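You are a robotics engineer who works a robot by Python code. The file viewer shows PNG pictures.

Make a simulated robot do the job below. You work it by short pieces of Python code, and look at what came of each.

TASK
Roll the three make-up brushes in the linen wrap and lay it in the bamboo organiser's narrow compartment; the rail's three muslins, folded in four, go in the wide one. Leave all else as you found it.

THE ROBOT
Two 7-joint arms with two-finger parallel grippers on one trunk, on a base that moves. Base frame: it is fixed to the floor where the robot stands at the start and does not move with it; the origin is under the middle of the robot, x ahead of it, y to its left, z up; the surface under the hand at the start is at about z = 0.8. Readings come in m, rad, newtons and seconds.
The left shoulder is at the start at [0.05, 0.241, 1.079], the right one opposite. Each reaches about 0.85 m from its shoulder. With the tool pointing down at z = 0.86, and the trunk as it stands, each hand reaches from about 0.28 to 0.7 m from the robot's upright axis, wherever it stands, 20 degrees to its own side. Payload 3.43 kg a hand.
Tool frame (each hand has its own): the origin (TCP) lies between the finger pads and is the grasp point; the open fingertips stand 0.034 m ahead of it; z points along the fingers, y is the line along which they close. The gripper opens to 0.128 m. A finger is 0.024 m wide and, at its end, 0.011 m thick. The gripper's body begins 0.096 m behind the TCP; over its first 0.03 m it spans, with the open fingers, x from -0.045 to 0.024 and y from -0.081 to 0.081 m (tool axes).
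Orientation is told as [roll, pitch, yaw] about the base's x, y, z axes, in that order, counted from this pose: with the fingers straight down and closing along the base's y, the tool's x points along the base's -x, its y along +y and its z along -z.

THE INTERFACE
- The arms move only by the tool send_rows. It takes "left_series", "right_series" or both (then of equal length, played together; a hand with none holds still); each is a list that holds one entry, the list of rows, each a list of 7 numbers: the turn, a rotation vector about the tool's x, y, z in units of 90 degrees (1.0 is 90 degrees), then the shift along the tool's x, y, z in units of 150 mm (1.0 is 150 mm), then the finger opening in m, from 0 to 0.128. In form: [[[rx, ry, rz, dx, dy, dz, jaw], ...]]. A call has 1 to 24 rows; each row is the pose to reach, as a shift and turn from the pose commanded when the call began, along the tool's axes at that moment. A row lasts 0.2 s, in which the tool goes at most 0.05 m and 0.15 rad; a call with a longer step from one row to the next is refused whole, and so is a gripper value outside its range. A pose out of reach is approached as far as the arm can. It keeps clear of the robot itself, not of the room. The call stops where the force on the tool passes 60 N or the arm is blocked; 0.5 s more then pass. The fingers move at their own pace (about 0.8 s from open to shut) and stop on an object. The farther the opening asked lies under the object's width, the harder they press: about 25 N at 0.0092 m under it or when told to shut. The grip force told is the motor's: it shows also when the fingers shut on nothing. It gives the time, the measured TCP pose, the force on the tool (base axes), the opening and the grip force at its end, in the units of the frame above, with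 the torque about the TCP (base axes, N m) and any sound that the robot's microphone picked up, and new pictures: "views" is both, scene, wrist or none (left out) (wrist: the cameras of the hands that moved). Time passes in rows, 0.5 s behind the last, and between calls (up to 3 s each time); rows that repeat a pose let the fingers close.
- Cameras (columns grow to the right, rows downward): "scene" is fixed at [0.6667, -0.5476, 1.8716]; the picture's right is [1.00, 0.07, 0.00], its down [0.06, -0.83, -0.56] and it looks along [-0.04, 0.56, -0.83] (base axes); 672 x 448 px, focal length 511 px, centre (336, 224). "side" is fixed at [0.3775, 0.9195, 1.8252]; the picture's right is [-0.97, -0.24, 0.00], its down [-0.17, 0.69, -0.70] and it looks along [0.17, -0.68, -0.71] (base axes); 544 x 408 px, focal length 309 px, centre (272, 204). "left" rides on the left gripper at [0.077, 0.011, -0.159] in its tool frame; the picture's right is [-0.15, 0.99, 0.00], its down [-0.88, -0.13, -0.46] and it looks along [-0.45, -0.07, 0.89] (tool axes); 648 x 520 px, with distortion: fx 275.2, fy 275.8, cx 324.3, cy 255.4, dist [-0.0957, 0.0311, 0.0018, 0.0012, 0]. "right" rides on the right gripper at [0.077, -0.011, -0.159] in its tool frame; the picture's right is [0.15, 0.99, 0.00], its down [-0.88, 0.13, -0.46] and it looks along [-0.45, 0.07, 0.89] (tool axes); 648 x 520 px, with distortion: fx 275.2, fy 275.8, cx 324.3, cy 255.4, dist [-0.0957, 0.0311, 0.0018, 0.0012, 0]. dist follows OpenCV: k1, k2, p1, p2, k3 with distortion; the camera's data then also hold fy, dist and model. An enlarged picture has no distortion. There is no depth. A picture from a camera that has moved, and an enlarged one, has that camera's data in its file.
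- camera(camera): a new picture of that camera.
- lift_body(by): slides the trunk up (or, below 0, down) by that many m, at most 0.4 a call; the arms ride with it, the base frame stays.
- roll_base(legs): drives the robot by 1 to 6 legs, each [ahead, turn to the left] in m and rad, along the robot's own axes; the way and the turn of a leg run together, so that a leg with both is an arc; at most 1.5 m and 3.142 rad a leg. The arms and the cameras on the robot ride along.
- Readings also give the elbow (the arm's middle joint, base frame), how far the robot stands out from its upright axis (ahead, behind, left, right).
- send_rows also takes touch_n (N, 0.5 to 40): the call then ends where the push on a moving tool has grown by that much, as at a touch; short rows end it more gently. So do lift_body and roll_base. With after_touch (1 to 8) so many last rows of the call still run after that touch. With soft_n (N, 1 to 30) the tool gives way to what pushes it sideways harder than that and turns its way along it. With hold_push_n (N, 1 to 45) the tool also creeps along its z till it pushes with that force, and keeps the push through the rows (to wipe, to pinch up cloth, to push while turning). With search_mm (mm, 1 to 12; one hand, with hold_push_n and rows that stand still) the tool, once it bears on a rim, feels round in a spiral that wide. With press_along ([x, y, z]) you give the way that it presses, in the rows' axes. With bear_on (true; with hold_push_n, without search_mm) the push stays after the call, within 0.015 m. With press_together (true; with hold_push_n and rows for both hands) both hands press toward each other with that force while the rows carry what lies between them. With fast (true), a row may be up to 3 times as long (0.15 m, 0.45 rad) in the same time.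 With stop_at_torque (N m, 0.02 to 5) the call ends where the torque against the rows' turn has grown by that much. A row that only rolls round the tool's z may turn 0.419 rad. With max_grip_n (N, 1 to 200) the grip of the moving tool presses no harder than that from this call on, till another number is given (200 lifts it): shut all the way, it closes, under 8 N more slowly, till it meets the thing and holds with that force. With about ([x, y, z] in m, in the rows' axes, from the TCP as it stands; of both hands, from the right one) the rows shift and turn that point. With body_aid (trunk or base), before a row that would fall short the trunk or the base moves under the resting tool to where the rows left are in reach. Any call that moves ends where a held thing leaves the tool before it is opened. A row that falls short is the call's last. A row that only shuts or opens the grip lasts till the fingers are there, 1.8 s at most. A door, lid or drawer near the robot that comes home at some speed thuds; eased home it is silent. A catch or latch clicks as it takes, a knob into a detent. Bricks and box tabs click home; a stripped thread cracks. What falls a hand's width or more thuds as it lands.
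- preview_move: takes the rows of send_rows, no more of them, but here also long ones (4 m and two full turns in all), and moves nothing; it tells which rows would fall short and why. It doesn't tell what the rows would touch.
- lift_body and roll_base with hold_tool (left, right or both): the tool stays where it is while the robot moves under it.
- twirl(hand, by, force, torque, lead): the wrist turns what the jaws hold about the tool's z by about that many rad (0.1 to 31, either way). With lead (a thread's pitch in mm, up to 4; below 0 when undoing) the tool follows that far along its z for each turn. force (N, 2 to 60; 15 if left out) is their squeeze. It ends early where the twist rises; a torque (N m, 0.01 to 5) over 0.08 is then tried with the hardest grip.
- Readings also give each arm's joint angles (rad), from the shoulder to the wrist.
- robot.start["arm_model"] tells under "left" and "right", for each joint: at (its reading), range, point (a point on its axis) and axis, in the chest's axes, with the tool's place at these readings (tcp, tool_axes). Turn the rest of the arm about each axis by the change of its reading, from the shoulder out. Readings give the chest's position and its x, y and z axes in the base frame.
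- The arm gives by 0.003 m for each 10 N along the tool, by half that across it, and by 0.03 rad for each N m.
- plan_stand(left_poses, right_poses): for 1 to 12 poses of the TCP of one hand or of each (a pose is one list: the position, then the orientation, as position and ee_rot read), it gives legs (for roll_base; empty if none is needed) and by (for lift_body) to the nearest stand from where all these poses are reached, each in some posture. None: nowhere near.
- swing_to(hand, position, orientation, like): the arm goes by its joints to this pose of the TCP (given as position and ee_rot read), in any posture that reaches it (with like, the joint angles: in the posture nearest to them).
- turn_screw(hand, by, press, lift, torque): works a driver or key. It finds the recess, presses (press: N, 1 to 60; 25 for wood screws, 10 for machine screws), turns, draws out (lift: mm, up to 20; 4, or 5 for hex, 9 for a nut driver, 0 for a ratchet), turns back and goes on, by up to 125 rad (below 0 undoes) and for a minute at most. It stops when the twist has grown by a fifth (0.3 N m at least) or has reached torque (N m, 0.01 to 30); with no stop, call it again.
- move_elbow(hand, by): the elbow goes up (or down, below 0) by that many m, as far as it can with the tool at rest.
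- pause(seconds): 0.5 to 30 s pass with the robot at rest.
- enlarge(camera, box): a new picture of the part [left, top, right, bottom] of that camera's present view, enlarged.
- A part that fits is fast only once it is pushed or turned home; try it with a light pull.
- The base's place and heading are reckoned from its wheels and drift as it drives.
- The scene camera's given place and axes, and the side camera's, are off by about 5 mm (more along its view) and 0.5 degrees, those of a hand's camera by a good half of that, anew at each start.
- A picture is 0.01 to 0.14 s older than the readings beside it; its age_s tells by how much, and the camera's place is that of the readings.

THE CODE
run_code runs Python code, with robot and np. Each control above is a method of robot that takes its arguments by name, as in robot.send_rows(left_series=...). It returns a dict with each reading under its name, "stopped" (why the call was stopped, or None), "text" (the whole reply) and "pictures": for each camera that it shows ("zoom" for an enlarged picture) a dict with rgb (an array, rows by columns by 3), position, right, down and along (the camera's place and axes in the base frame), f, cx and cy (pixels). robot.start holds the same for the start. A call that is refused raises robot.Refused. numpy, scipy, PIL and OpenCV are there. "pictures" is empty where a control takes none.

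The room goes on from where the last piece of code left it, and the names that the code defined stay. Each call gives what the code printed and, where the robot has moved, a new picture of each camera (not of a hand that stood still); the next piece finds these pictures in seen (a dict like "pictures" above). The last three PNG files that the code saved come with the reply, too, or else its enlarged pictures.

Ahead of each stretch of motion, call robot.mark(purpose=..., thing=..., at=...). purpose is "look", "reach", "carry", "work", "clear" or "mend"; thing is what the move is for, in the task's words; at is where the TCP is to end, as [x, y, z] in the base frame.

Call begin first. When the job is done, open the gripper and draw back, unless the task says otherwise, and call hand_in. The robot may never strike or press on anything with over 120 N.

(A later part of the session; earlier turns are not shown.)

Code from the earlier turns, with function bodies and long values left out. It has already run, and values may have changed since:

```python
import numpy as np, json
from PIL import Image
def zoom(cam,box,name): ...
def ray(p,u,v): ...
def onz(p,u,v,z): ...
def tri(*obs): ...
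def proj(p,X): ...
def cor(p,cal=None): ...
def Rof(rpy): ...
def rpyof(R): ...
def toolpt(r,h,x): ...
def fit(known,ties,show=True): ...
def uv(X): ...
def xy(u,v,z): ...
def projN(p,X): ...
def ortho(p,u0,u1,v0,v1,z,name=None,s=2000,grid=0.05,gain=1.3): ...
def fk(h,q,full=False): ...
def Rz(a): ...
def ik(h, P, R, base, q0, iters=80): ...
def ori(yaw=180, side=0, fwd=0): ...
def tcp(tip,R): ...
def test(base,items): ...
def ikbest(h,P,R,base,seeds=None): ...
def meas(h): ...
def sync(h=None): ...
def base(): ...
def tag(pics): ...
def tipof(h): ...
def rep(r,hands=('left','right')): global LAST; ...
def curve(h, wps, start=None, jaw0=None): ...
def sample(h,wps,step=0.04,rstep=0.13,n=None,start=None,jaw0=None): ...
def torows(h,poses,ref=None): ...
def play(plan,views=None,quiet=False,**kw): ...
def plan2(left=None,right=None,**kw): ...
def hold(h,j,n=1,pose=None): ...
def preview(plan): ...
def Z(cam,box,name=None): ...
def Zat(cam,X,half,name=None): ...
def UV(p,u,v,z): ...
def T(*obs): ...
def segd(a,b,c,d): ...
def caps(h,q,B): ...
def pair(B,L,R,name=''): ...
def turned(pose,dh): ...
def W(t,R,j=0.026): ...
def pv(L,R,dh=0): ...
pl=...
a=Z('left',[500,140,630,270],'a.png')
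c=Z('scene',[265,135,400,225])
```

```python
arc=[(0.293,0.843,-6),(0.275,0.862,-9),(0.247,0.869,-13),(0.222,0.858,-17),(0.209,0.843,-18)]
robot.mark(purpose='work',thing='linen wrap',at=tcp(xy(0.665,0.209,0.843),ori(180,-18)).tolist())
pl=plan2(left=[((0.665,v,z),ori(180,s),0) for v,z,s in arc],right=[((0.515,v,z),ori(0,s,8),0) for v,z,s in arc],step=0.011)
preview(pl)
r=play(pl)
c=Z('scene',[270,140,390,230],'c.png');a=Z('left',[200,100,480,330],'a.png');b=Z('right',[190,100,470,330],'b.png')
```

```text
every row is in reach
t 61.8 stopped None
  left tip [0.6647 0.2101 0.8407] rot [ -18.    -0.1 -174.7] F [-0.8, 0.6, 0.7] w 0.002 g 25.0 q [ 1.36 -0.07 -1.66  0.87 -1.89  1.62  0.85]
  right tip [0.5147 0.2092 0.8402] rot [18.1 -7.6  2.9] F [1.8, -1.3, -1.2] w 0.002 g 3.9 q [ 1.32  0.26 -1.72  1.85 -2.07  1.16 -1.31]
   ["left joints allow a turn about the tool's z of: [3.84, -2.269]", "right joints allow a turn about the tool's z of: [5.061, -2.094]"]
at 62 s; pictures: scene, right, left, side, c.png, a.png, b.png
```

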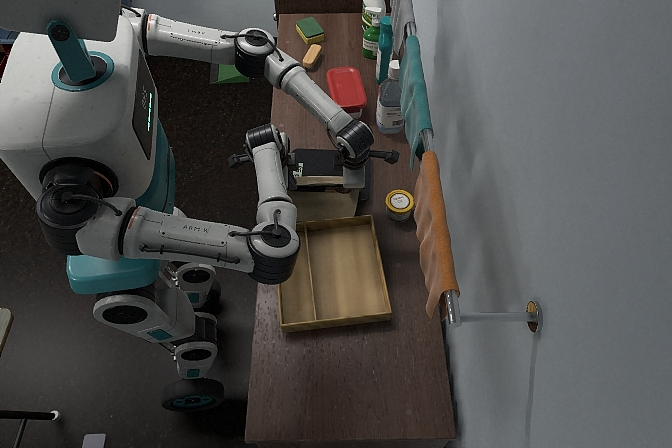

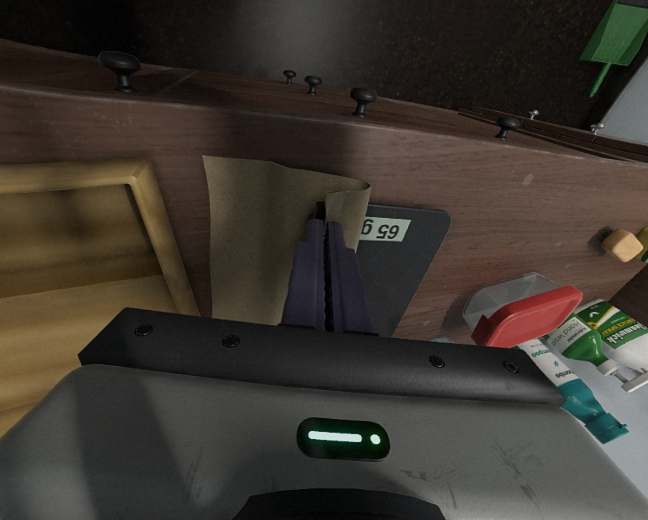

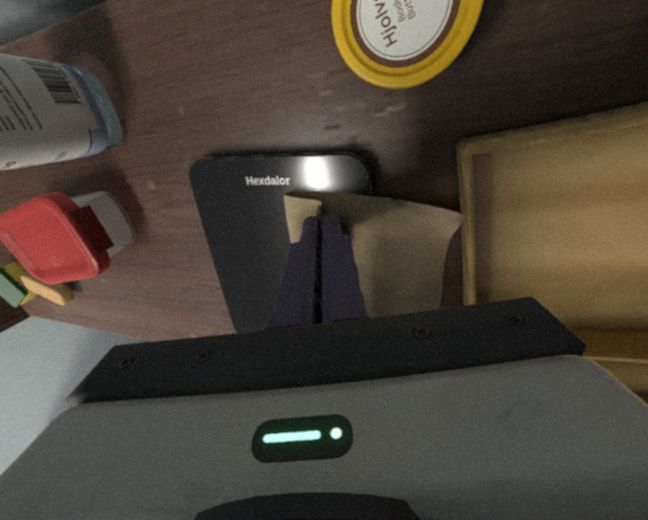

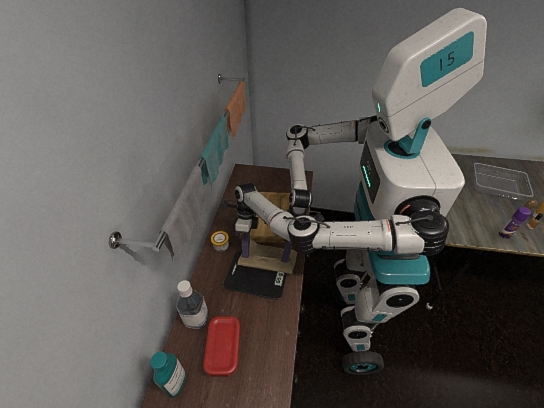

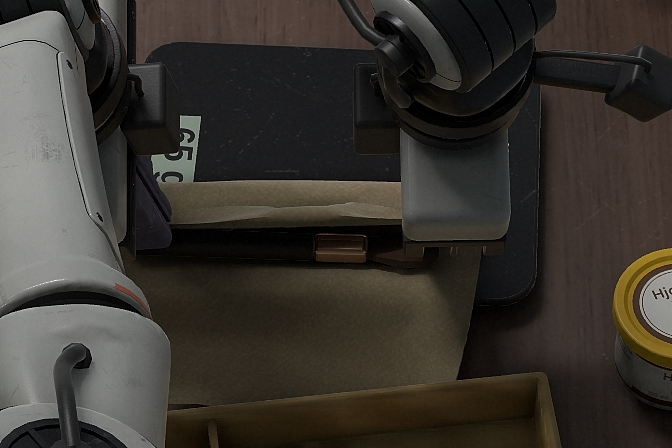

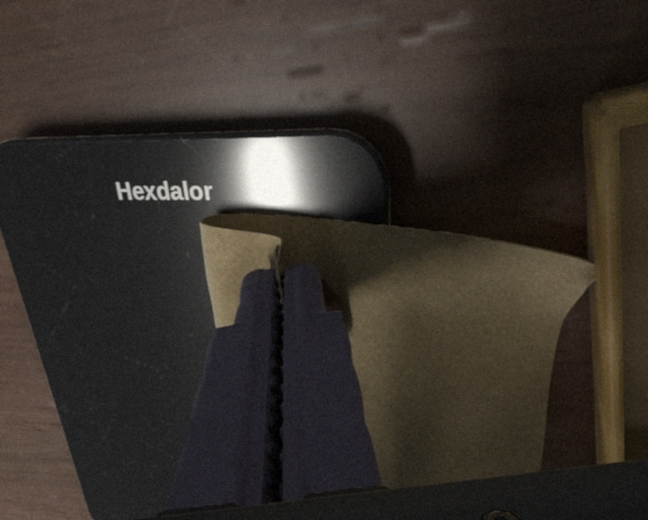

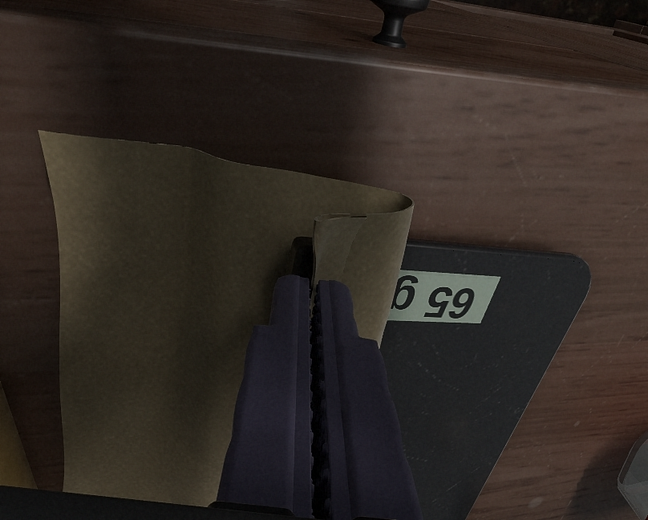

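```python
d=Z('side',[225,235,305,295],'d.png');e=Z('scene',[290,160,374,216],'e.png');b=Z('right',[280,160,400,260],'b.png')
```

```text
at 62 s; pictures: d.png, e.png, b.png
```

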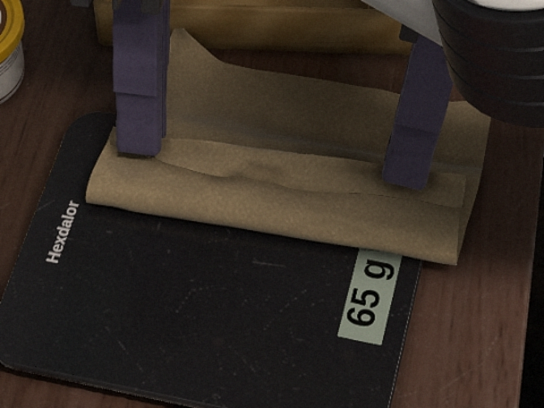

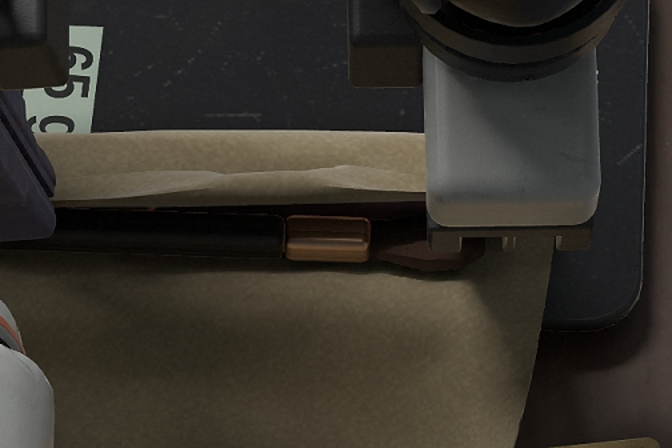

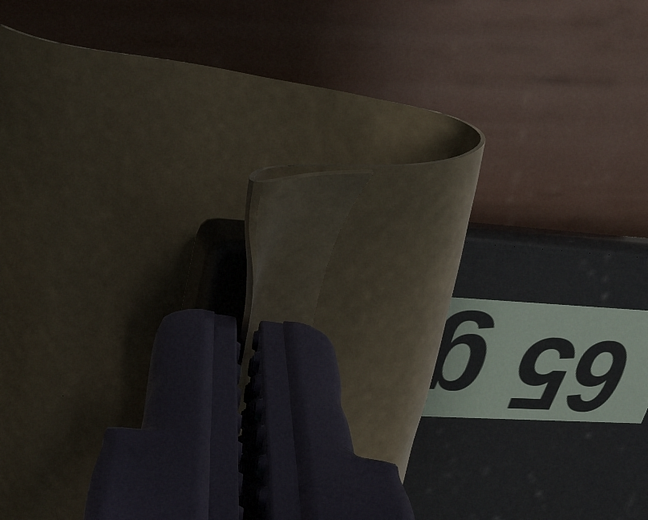

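```python
robot.mark(purpose='work',thing='linen wrap',at=tcp(xy(0.665,0.19,0.835),ori(180,-4)).tolist())
pl=plan2(left=[((0.665,0.205,0.837),ori(180,-4),0)],right=[((0.515,0.205,0.8385),ori(0,-4,8),0)],step=0.01,rstep=0.09)
for h,u,R,z in (('left',0.665,ori(180,-4),0.8365),('right',0.515,ori(0,-4,8),0.838)):
    pl[h]+=[W((u,0.205,z),R,0.014)]*2
r=play(pl)
d=Z('side',[225,235,305,295],'d.png');e=Z('scene',[280,160,374,222],'e.png');b=Z('right',[280,160,400,260],'b.png')
```

```text
t 63.3 stopped None
  left tip [0.6649 0.2069 0.834 ] rot [  -4.    -0.1 -174.8] F [-0.4, 0.1, -0.4] w 0.014 g 0.0 q [ 1.33  0.12 -1.55  1.04 -1.82  1.49  0.81]
  right tip [0.5151 0.205  0.8354] rot [ 4.4 -8.   4.7] F [1.7, 0.5, -0.8] w 0.0139 g 0.0 q [ 1.38  0.07 -1.75  1.67 -1.94  1.35 -1.35]
   ["left joints allow a turn about the tool's z of: [3.84, -2.269]", "right joints allow a turn about the tool's z of: [4.887, -1.745]"]
at 63 s; pictures: scene, right, left, side, d.png, e.png, b.png
```

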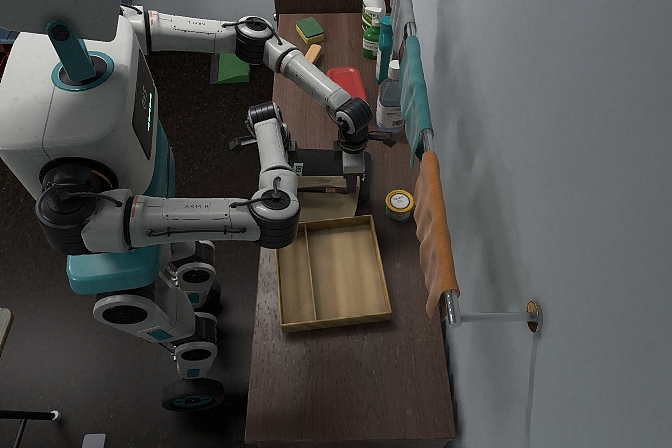

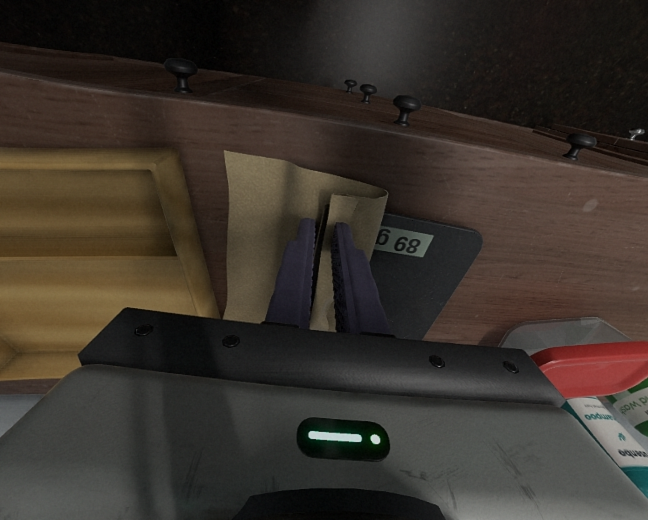

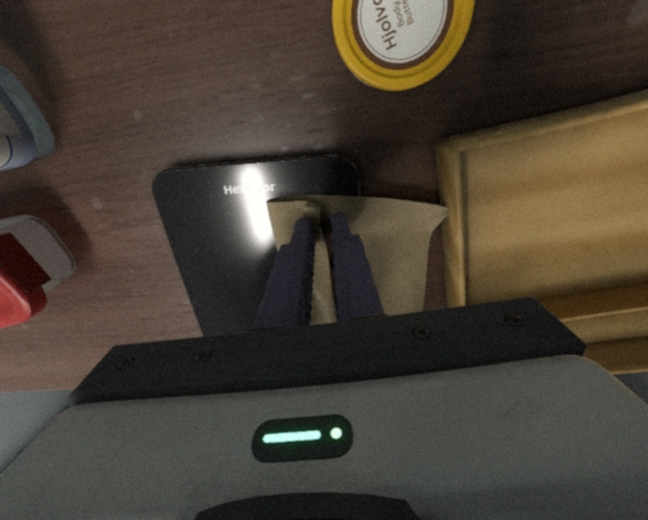

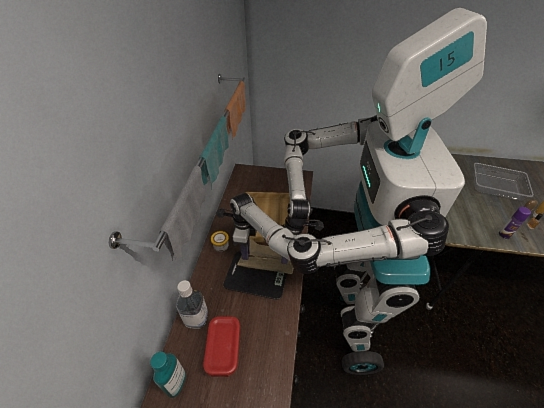

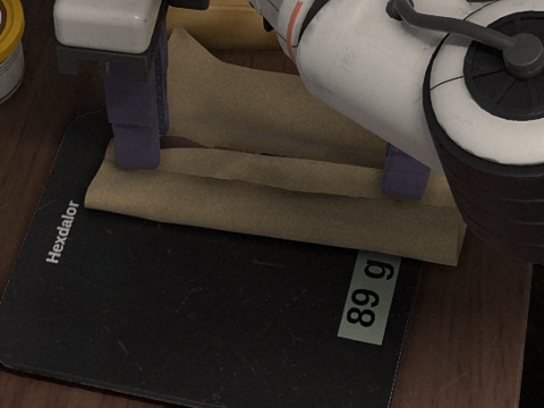

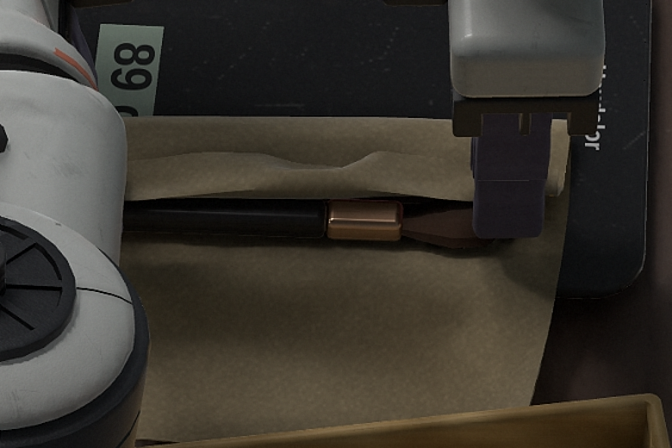

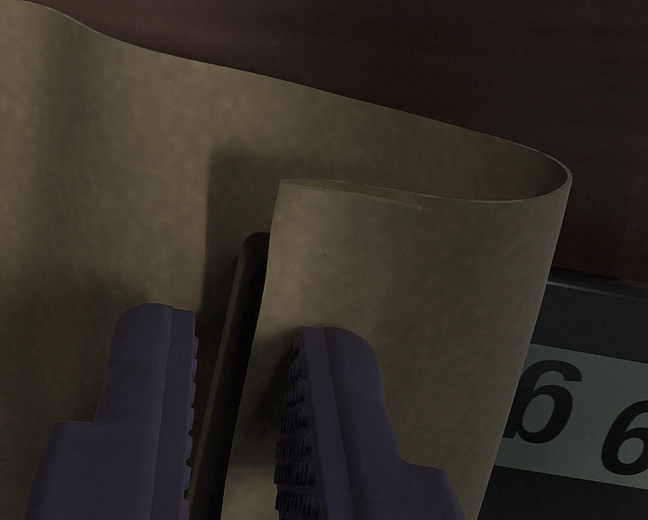

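```python
RA=ori(180,0);RB=ori(0,0,8)
pl=plan2(left=[((0.665,0.192,0.8335),ori(180,-2),0.014),((0.665,0.178,0.8305),RA,0.014),((0.663,0.166,0.833),RA,0.014),((0.655,0.155,0.85),RA,0.014)],
         right=[((0.515,0.190,0.835),ori(0,-2,8),0.014),((0.515,0.176,0.832),RB,0.014),((0.515,0.164,0.835),RB,0.014),((0.51,0.14,0.865),RB,0.014)],step=0.009)
r=play(pl)
d=Z('side',[225,225,305,290],'d.png');e=Z('scene',[275,155,385,232],'e.png');b=Z('right',[250,130,450,290],'b.png')
```

```text
t 65.8 stopped None
  left tip [0.6556 0.1565 0.8478] rot [  -0.1    0.2 -174.7] F [0.6, 0.7, 0.2] w 0.014 g 0.0 q [ 1.33  0.06 -1.52  1.07 -1.8   1.49  0.88]
  right tip [0.5101 0.1399 0.8625] rot [ 0.2 -8.   5.3] F [1.4, -0.2, -1.6] w 0.0139 g 0.0 q [ 1.45  0.22 -1.74  1.87 -1.88  1.44 -1.32]
   ["left joints allow a turn about the tool's z of: [3.84, -2.094]", "right joints allow a turn about the tool's z of: [4.712, -1.745]"]
at 66 s; pictures: scene, right, left, side, d.png, e.png, b.png
```

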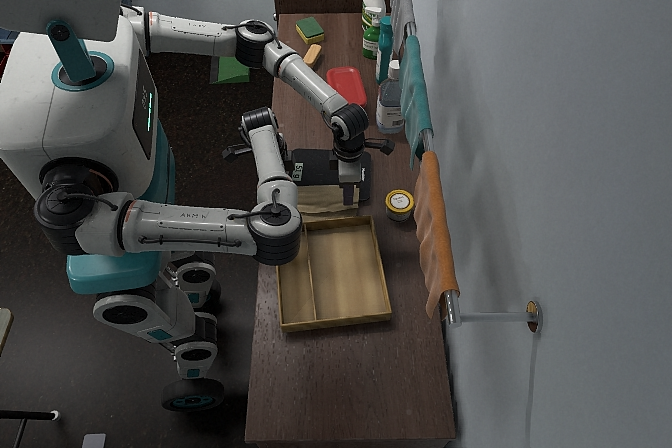

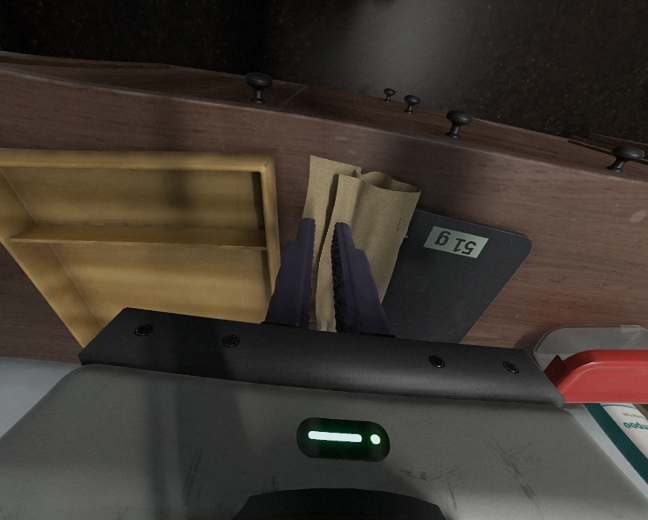

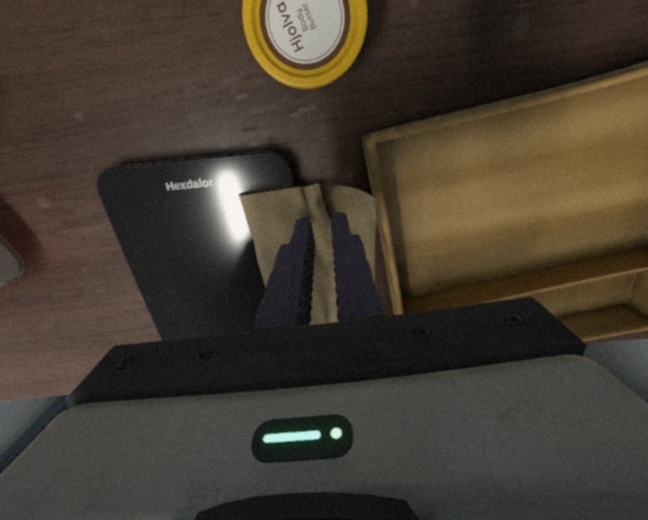

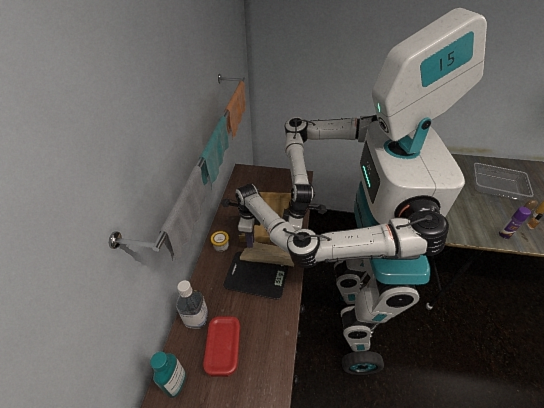

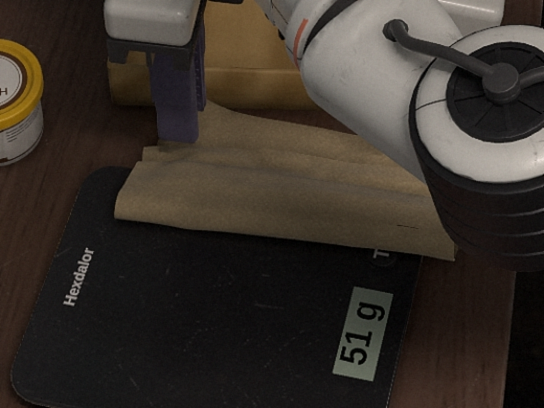

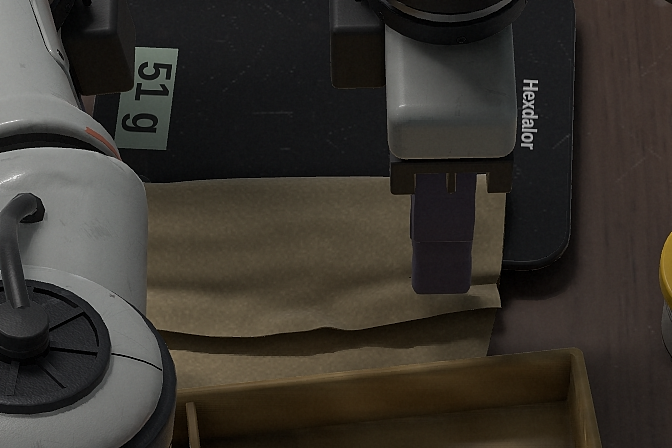

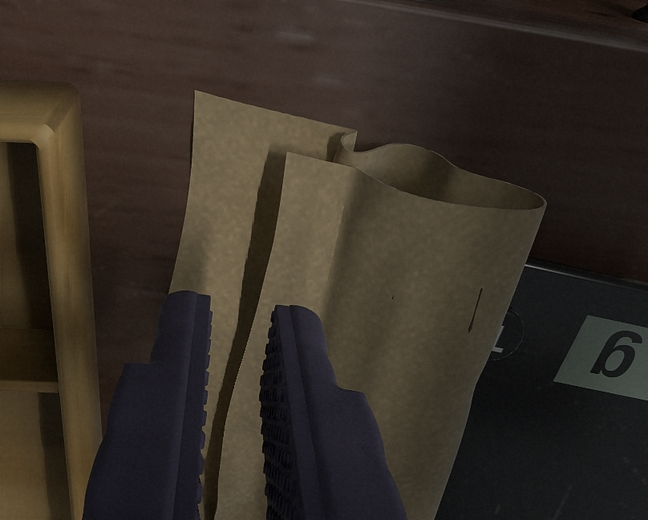

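```python
a=Z('left',[220,150,420,310],'a.png');b2=Z('right',[290,140,440,260],'b.png')
i1=ortho(e,0.46,0.74,0.06,0.30,0.826,None,s=2400,grid=0.02);i2=ortho(d,0.46,0.74,0.06,0.30,0.826,None,s=2400,grid=0.02)
Image.fromarray(np.hstack([i1,i2])).save('o.png')
print('P1 near corner',UV(b,287,152,0.82),'rear bend near',UV(b,545,203,0.825),'tail corner',UV(b,195,91,0.80),'Z',UV(b,356,131,0.803),UV(b,338,140,0.81),'T',UV(b,497,336,0.8175))
```

```text
P1 near corner [0.4757 0.1477 0.82  ] rear bend near [0.4771 0.2167 0.825 ] tail corner [0.4693 0.1218 0.8   ] Z [0.4725 0.1671 0.803 ] [0.4736 0.1617 0.81  ] T [0.5217 0.2201 0.8175]
at 66 s; pictures: a.png, b.png, o.png
```

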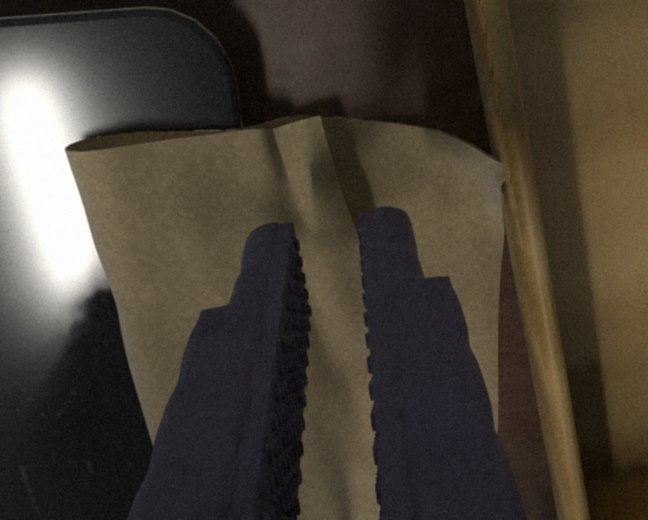

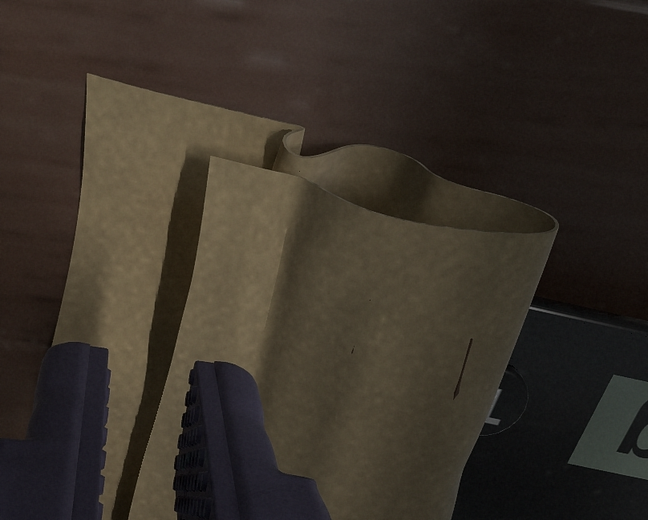

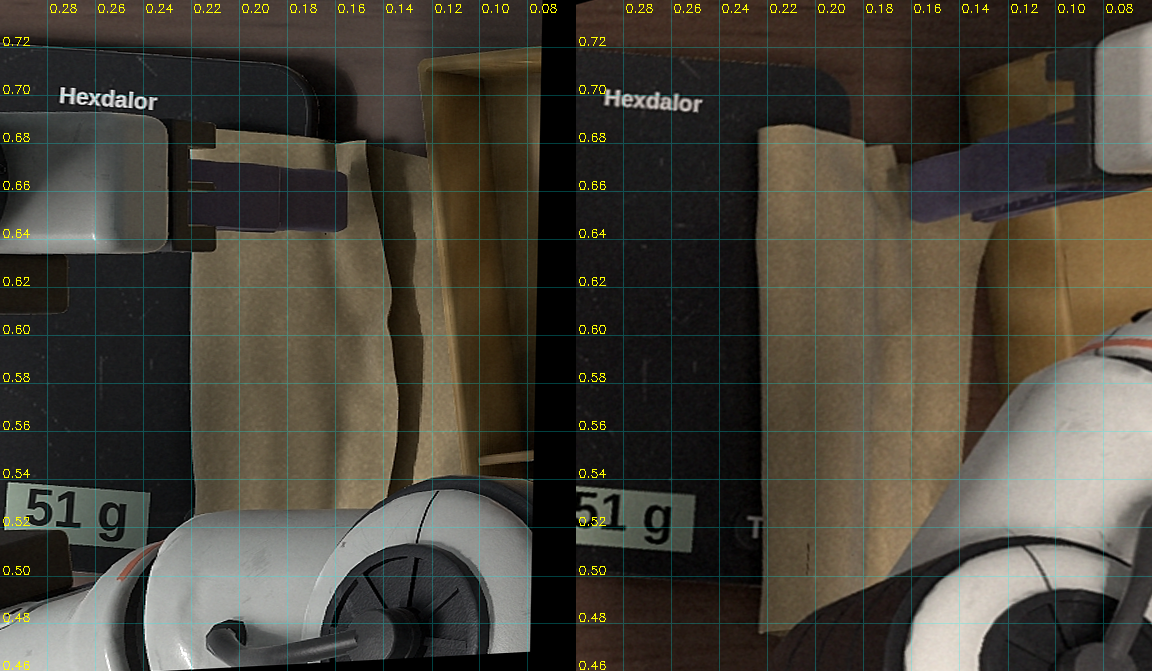

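```python
sync()
RB=ori(0,0,10)
robot.mark(purpose='mend',thing='linen wrap',at=tcp(xy(0.655,0.188,0.8325),RA).tolist())
pl=plan2(left=[((0.655,0.183,0.845),RA,0.014),((0.655,0.188,0.8322),RA,0.014)],right=[((0.524,0.18,0.85),RB,0.014),((0.527,0.19,0.8345),RB,0.014)],step=0.012)
r=play(pl)
e=Z('scene',[275,155,385,232],'e.png');b=Z('right',[270,140,470,290],'b.png');a=Z('left',[220,150,420,310],'a.png')
```

```text
t 67.8 stopped None
  left tip [0.6544 0.1878 0.8319] rot [  -0.2   -0.3 -174.7] F [-0.9, -1.0, 1.8] w 0.0139 g 0.0 q [ 1.31  0.14 -1.53  1.1  -1.8   1.46  0.84]
  right tip [0.5273 0.1899 0.8348] rot [ -0.1 -10.1   5. ] F [1.9, -1.9, 1.4] w 0.0137 g 0.0 q [ 1.41  0.05 -1.78  1.64 -1.93  1.41 -1.35]
   ["left joints allow a turn about the tool's z of: [3.84, -2.269]", "right joints allow a turn about the tool's z of: [4.887, -1.745]"]
at 68 s; pictures: scene, right, left, side, e.png, b.png, a.png
```

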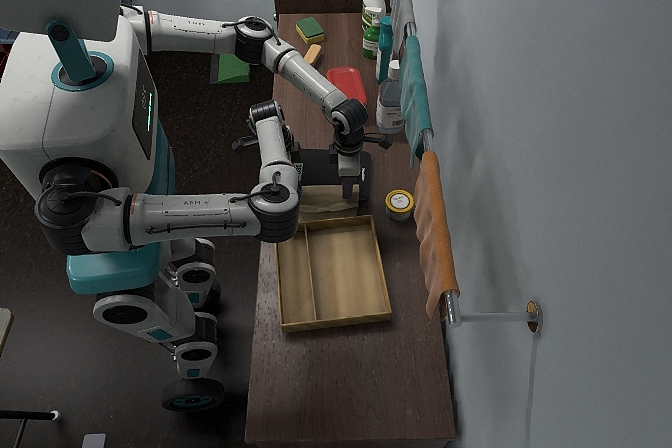

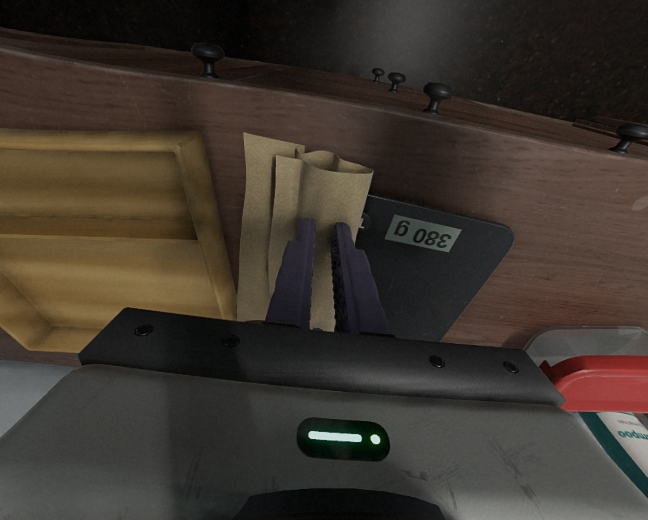

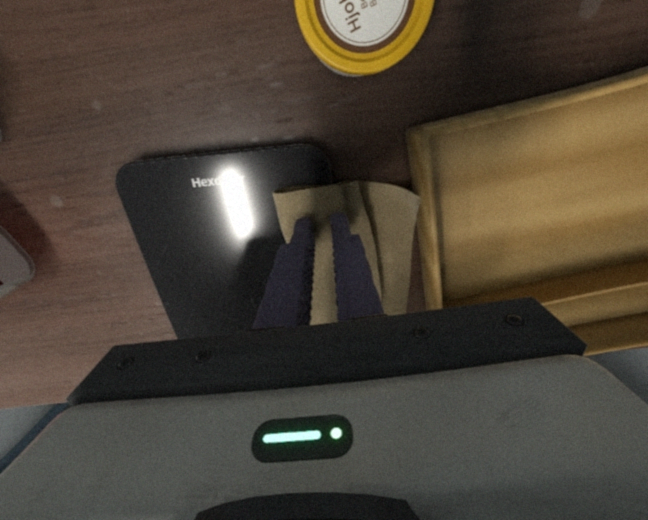

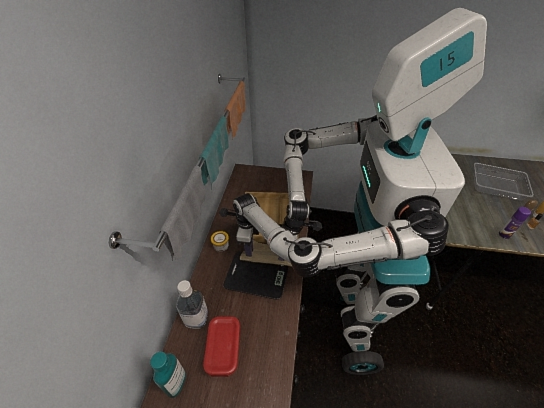

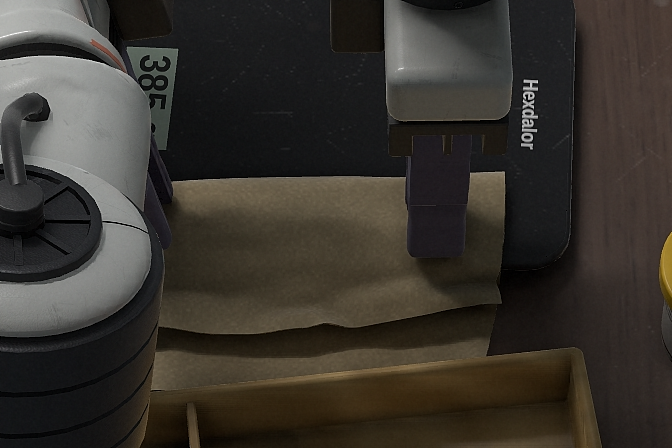

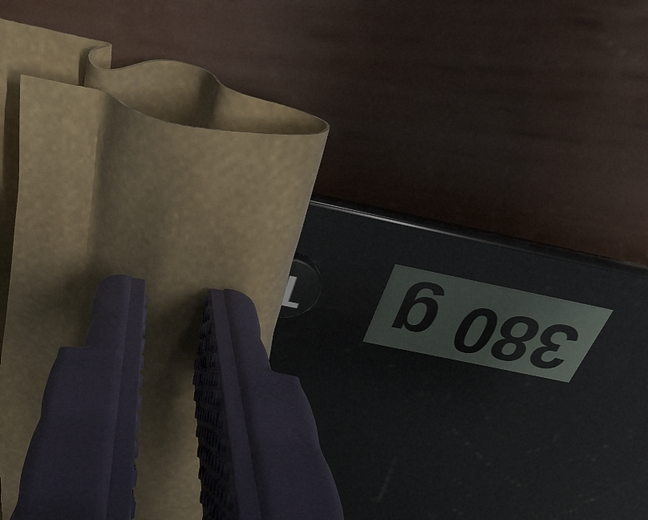

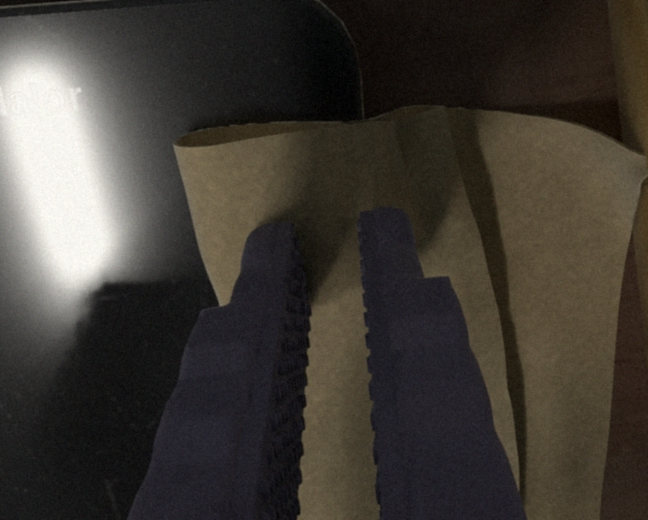

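```python
pl=plan2(left=[((0.655,0.190,0.8329),RA,0.014),((0.655,0.212,0.833),RA,0.014)],right=[((0.527,0.192,0.8352),RB,0.014),((0.527,0.214,0.8353),RB,0.014)],step=0.007)
r=play(pl)
e=Z('scene',[275,155,385,232],'e.png');b=Z('right',[230,130,450,290],'b.png');a=Z('left',[240,150,460,320],'a.png')
```

```text
t 69.6 stopped None
  left tip [0.6548 0.212  0.8326] rot [  -0.1   -0.3 -174.7] F [-0.1, -0.3, 0.9] w 0.014 g 0.0 q [ 1.31  0.2  -1.53  1.14 -1.8   1.46  0.82]
  right tip [0.5273 0.2144 0.8351] rot [ -0.1 -10.    5. ] F [2.1, -0.5, -1.0] w 0.014 g 0.1 q [ 1.4  -0.03 -1.77  1.54 -1.92  1.41 -1.37]
   ["left joints allow a turn about the tool's z of: [3.84, -2.269]", "right joints allow a turn about the tool's z of: [4.887, -1.571]"]
at 70 s; pictures: scene, right, left, side, e.png, b.png, a.png
```

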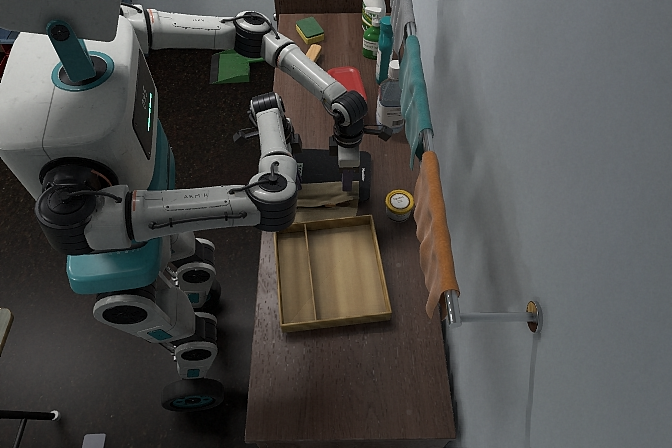

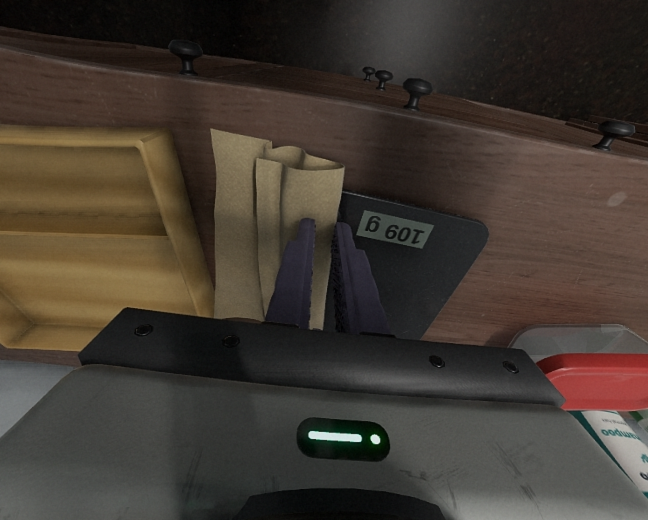

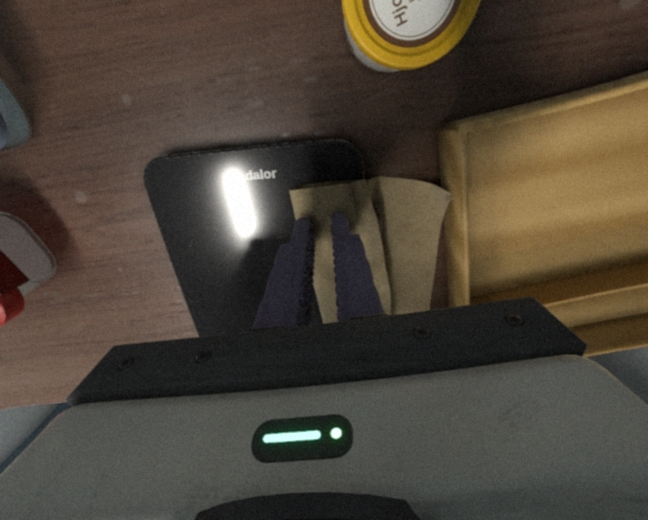

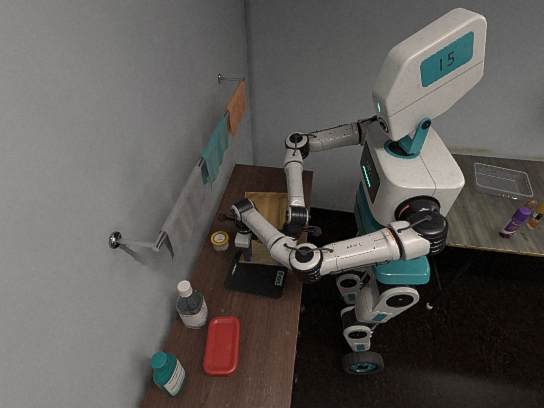

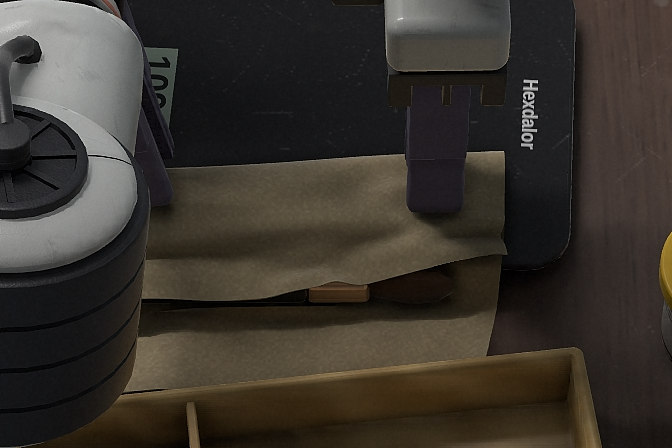

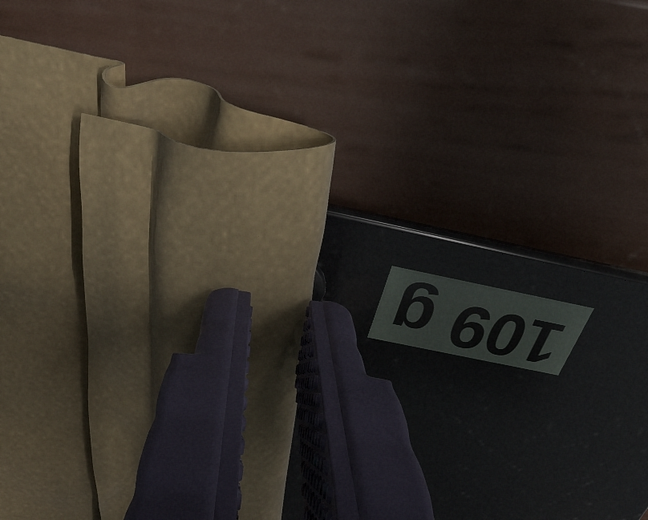

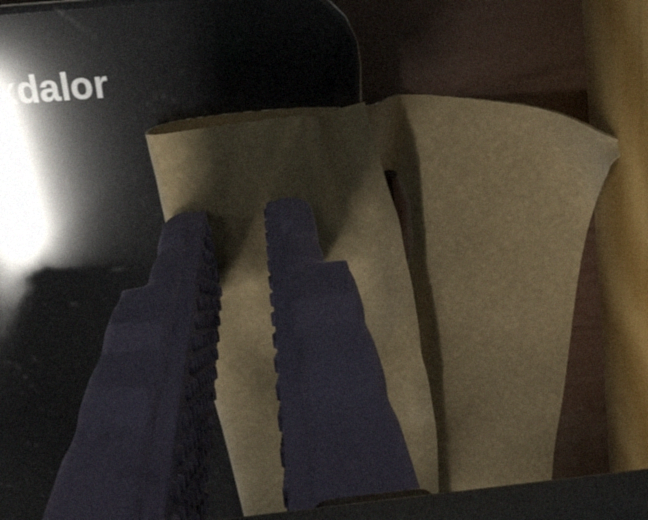

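```python
d=Z('scene',[255,200,455,335],'d.png')
ORG={n:UV(d,u,v,0.8395) for n,(u,v) in dict(FL=(393,48),NL=(65,84),FR=(458,371),NR=(89,416)).items()}
print(ORG)
print([UV(a,u,v,z) for u,v,z in [(618,150,0.817),(580,250,0.81),(565,350,0.805),(555,470,0.802),(400,95,0.815)]])
print(UV(e,455,290,0.815),UV(e,340,302,0.812),UV(e,150,302,0.812))
```

```text
{'FL': array([0.7139, 0.1171, 0.8395]), 'NL': array([0.472 , 0.0896, 0.8395]), 'FR': array([ 0.742 , -0.1422,  0.8395]), 'NR': array([ 0.5008, -0.1692,  0.8395])}
[array([0.6621, 0.1109, 0.817 ]), array([0.6315, 0.1167, 0.81  ]), array([0.5953, 0.1177, 0.805 ]), array([0.5453, 0.1181, 0.802 ]), array([0.6841, 0.1665, 0.815 ])]
[0.6624 0.1652 0.815 ] [0.6118 0.1618 0.812 ] [0.5284 0.1635 0.812 ]
at 70 s; pictures: d.png
```

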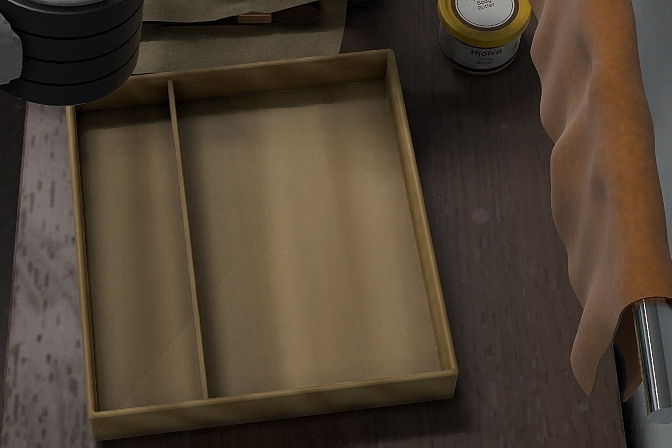

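```python
robot.mark(purpose='mend',thing='bamboo organiser',at=tcp(xy(0.68,-0.12,0.818),RB).tolist())
pl=plan2(left=[((0.655,0.207,0.848),RA,0.014),((0.654,0.15,0.85),RA,0.010),((0.654,0.137,0.83),RA,0.008),((0.654,0.137,0.806),RA,0.008)],step=0.014)
pl['right']=sample('right',[((0.525,0.205,0.86),RB,0.012),((0.53,0.07,0.875),RB,0.004),((0.64,-0.07,0.865),RB,0.0),((0.678,-0.118,0.835),RB,0),((0.68,-0.124,0.818),RB,0)],step=0.036)
preview(pl)
r=play(pl)
r=play({'left':hold('left',0.008,3)},hold_push_n=10,bear_on=True)
a=Z('left',[260,150,460,310],'a.png')
```

```text
every row is in reach
t 72.8 stopped None
  left tip [0.6535 0.1367 0.806 ] rot [   0.3   -0.4 -174.7] F [0.2, -0.2, 1.6] w 0.0078 g 0.1 q [ 1.27 -0.02 -1.55  0.94 -1.82  1.42  0.85]
  right tip [ 0.6798 -0.1244  0.8173] rot [ 0.1 -9.8  5.2] F [1.6, -0.4, -1.0] w 0.0 g 20.1 q [ 1.42  0.88 -1.8   1.65 -1.85  1.14 -2.14]
   ["left joints allow a turn about the tool's z of: [3.84, -2.269]", "right joints allow a turn about the tool's z of: [5.236, -0.873]"]
t 73.7 stopped None
  left tip [0.6539 0.1364 0.8014] rot [   0.3   -0.3 -174.7] F [-1.3, -0.2, 9.1] w 0.0079 g 0.3 q [ 1.26 -0.02 -1.56  0.93 -1.82  1.4   0.84]
   ['left_mean force: [-0.02, -0.69, 2.84]', 'left_still pressing with: 10', 'right_mean force: [1.51, -0.36, -1.04]', "left joints allow a turn about the tool's z of: [3.84, -2.269]"]
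  resync left [ 0.0001 -0.0004 -0.0046]
at 74 s; pictures: scene, right, left, side, a.png
```

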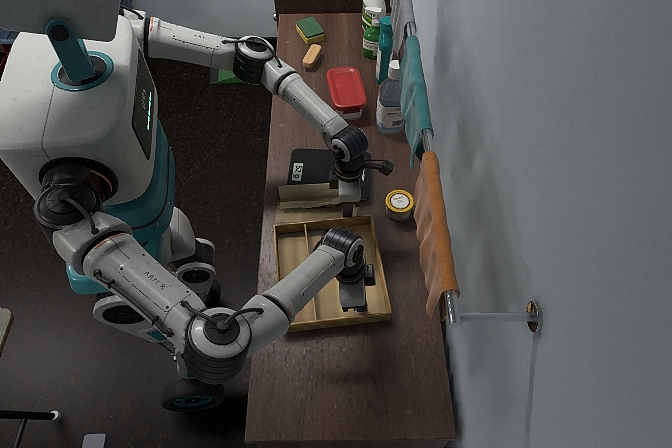

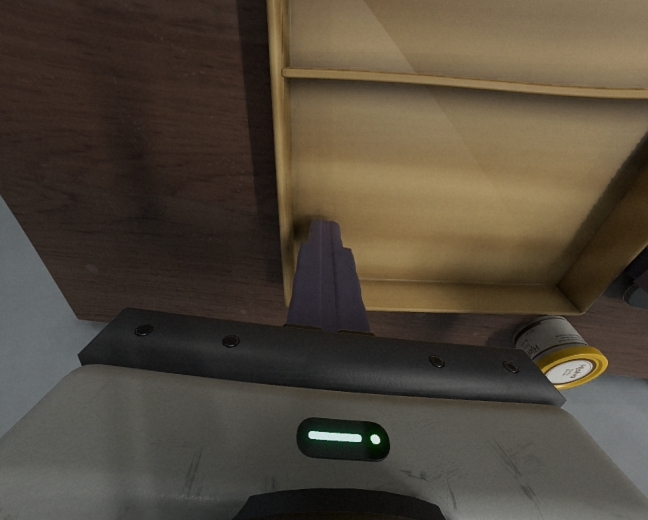

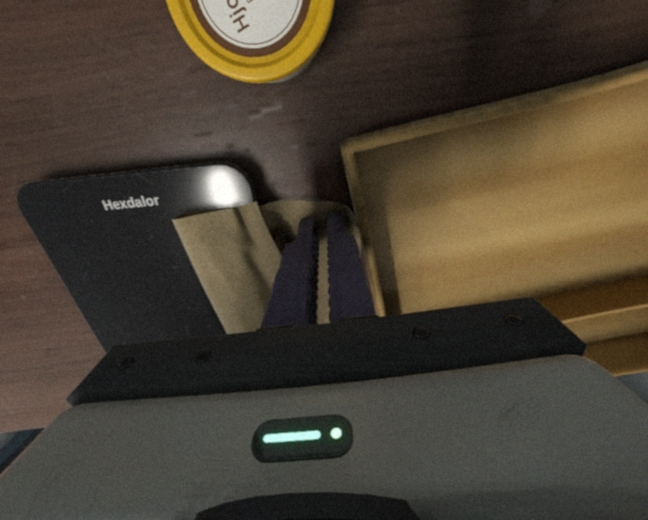

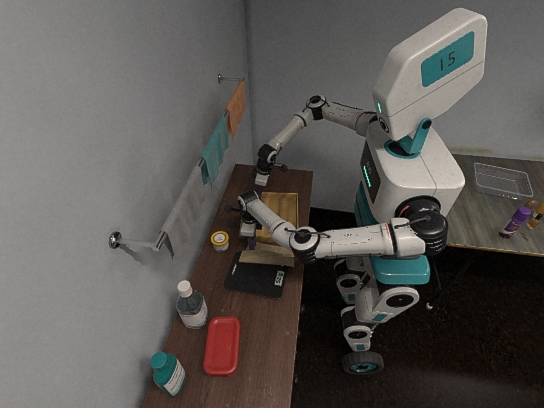

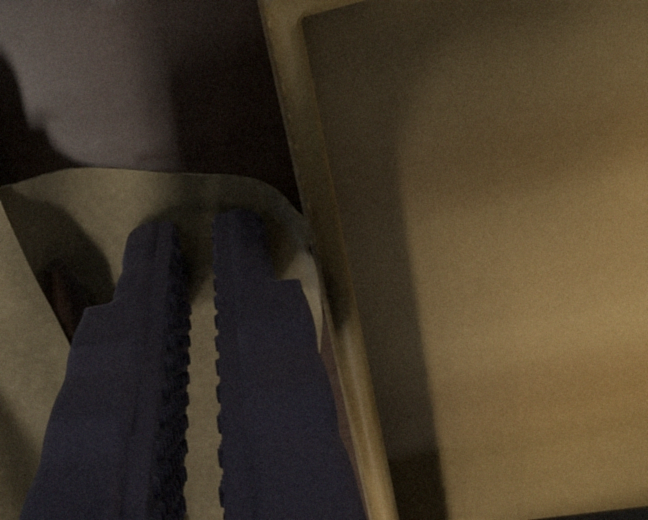

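```python
robot.mark(purpose='mend',thing='bamboo organiser',at=tcp(xy(0.685,-0.168,0.818),RB).tolist())
r=play(plan2(right=[((0.685,-0.168,0.818),RB,0)],step=0.008),touch_n=14)
print(r['text'][:900])
a=Z('left',[260,150,460,310],'a.png');d=Z('scene',[255,170,455,345],'d.png')
```

```text
t 76.1 stopped None
  right tip [ 0.6836 -0.1636  0.8184] rot [  0.6 -10.    5.2] F [-0.7, 8.2, -2.2] w 0.0 g 19.3 q [ 1.42  0.97 -1.79  1.64 -1.82  1.11 -2.26]
   ['left_still pressing with: 10', "right joints allow a turn about the tool's z of: [5.236, -0.698]"]
time: 76.1
left_position: [0.6395, 0.1911, 0.8353]
left_ee_rot: [0.009, 0.004, -3.054]
left_contact_force: [1.2, -4.7, 9.8]
left_still pressing with: 10
left_wrist_torque: [0.02, -0.15, 0.14]
left_gripper_width: 0.0074
left_gripper_force: 0.0
left_joint angles: [1.262, -0.024, -1.56, 0.937, -1.829, 1.396, 0.845]
left_elbow: [0.412, 0.382, 1.126]
right_position: [0.6896, -0.1031, 0.8519]
right_ee_rot: [0.011, -0.175, 0.091]
right_contact_force: [-0.7, 8.2, -2.2]
right_wrist_torque: [0.17, 0.41, 0.14]
right_gripper_width: 0.0
right_gripper_force: 19.3
right_joint angles: [1.415, 0.967, -1.789, 1.637, -1.822, 1.112, -2.257]
right_elbow: [0.464, -0.323, 1.185]
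right joints allow a turn about the tool's z of: [5.236, -0.698]
trunk travel left (down, up): [-0.39, 0.011]
robot x, y, heading: [0.1244, 0.0955, 0.223]
stands out: [0.62, 0.28, 0.29, 0.55]
chest position: [0.1221, 0.0977, 1.2192]
ch
at 76 s; pictures: scene, right, left, side, a.png, d.png
```

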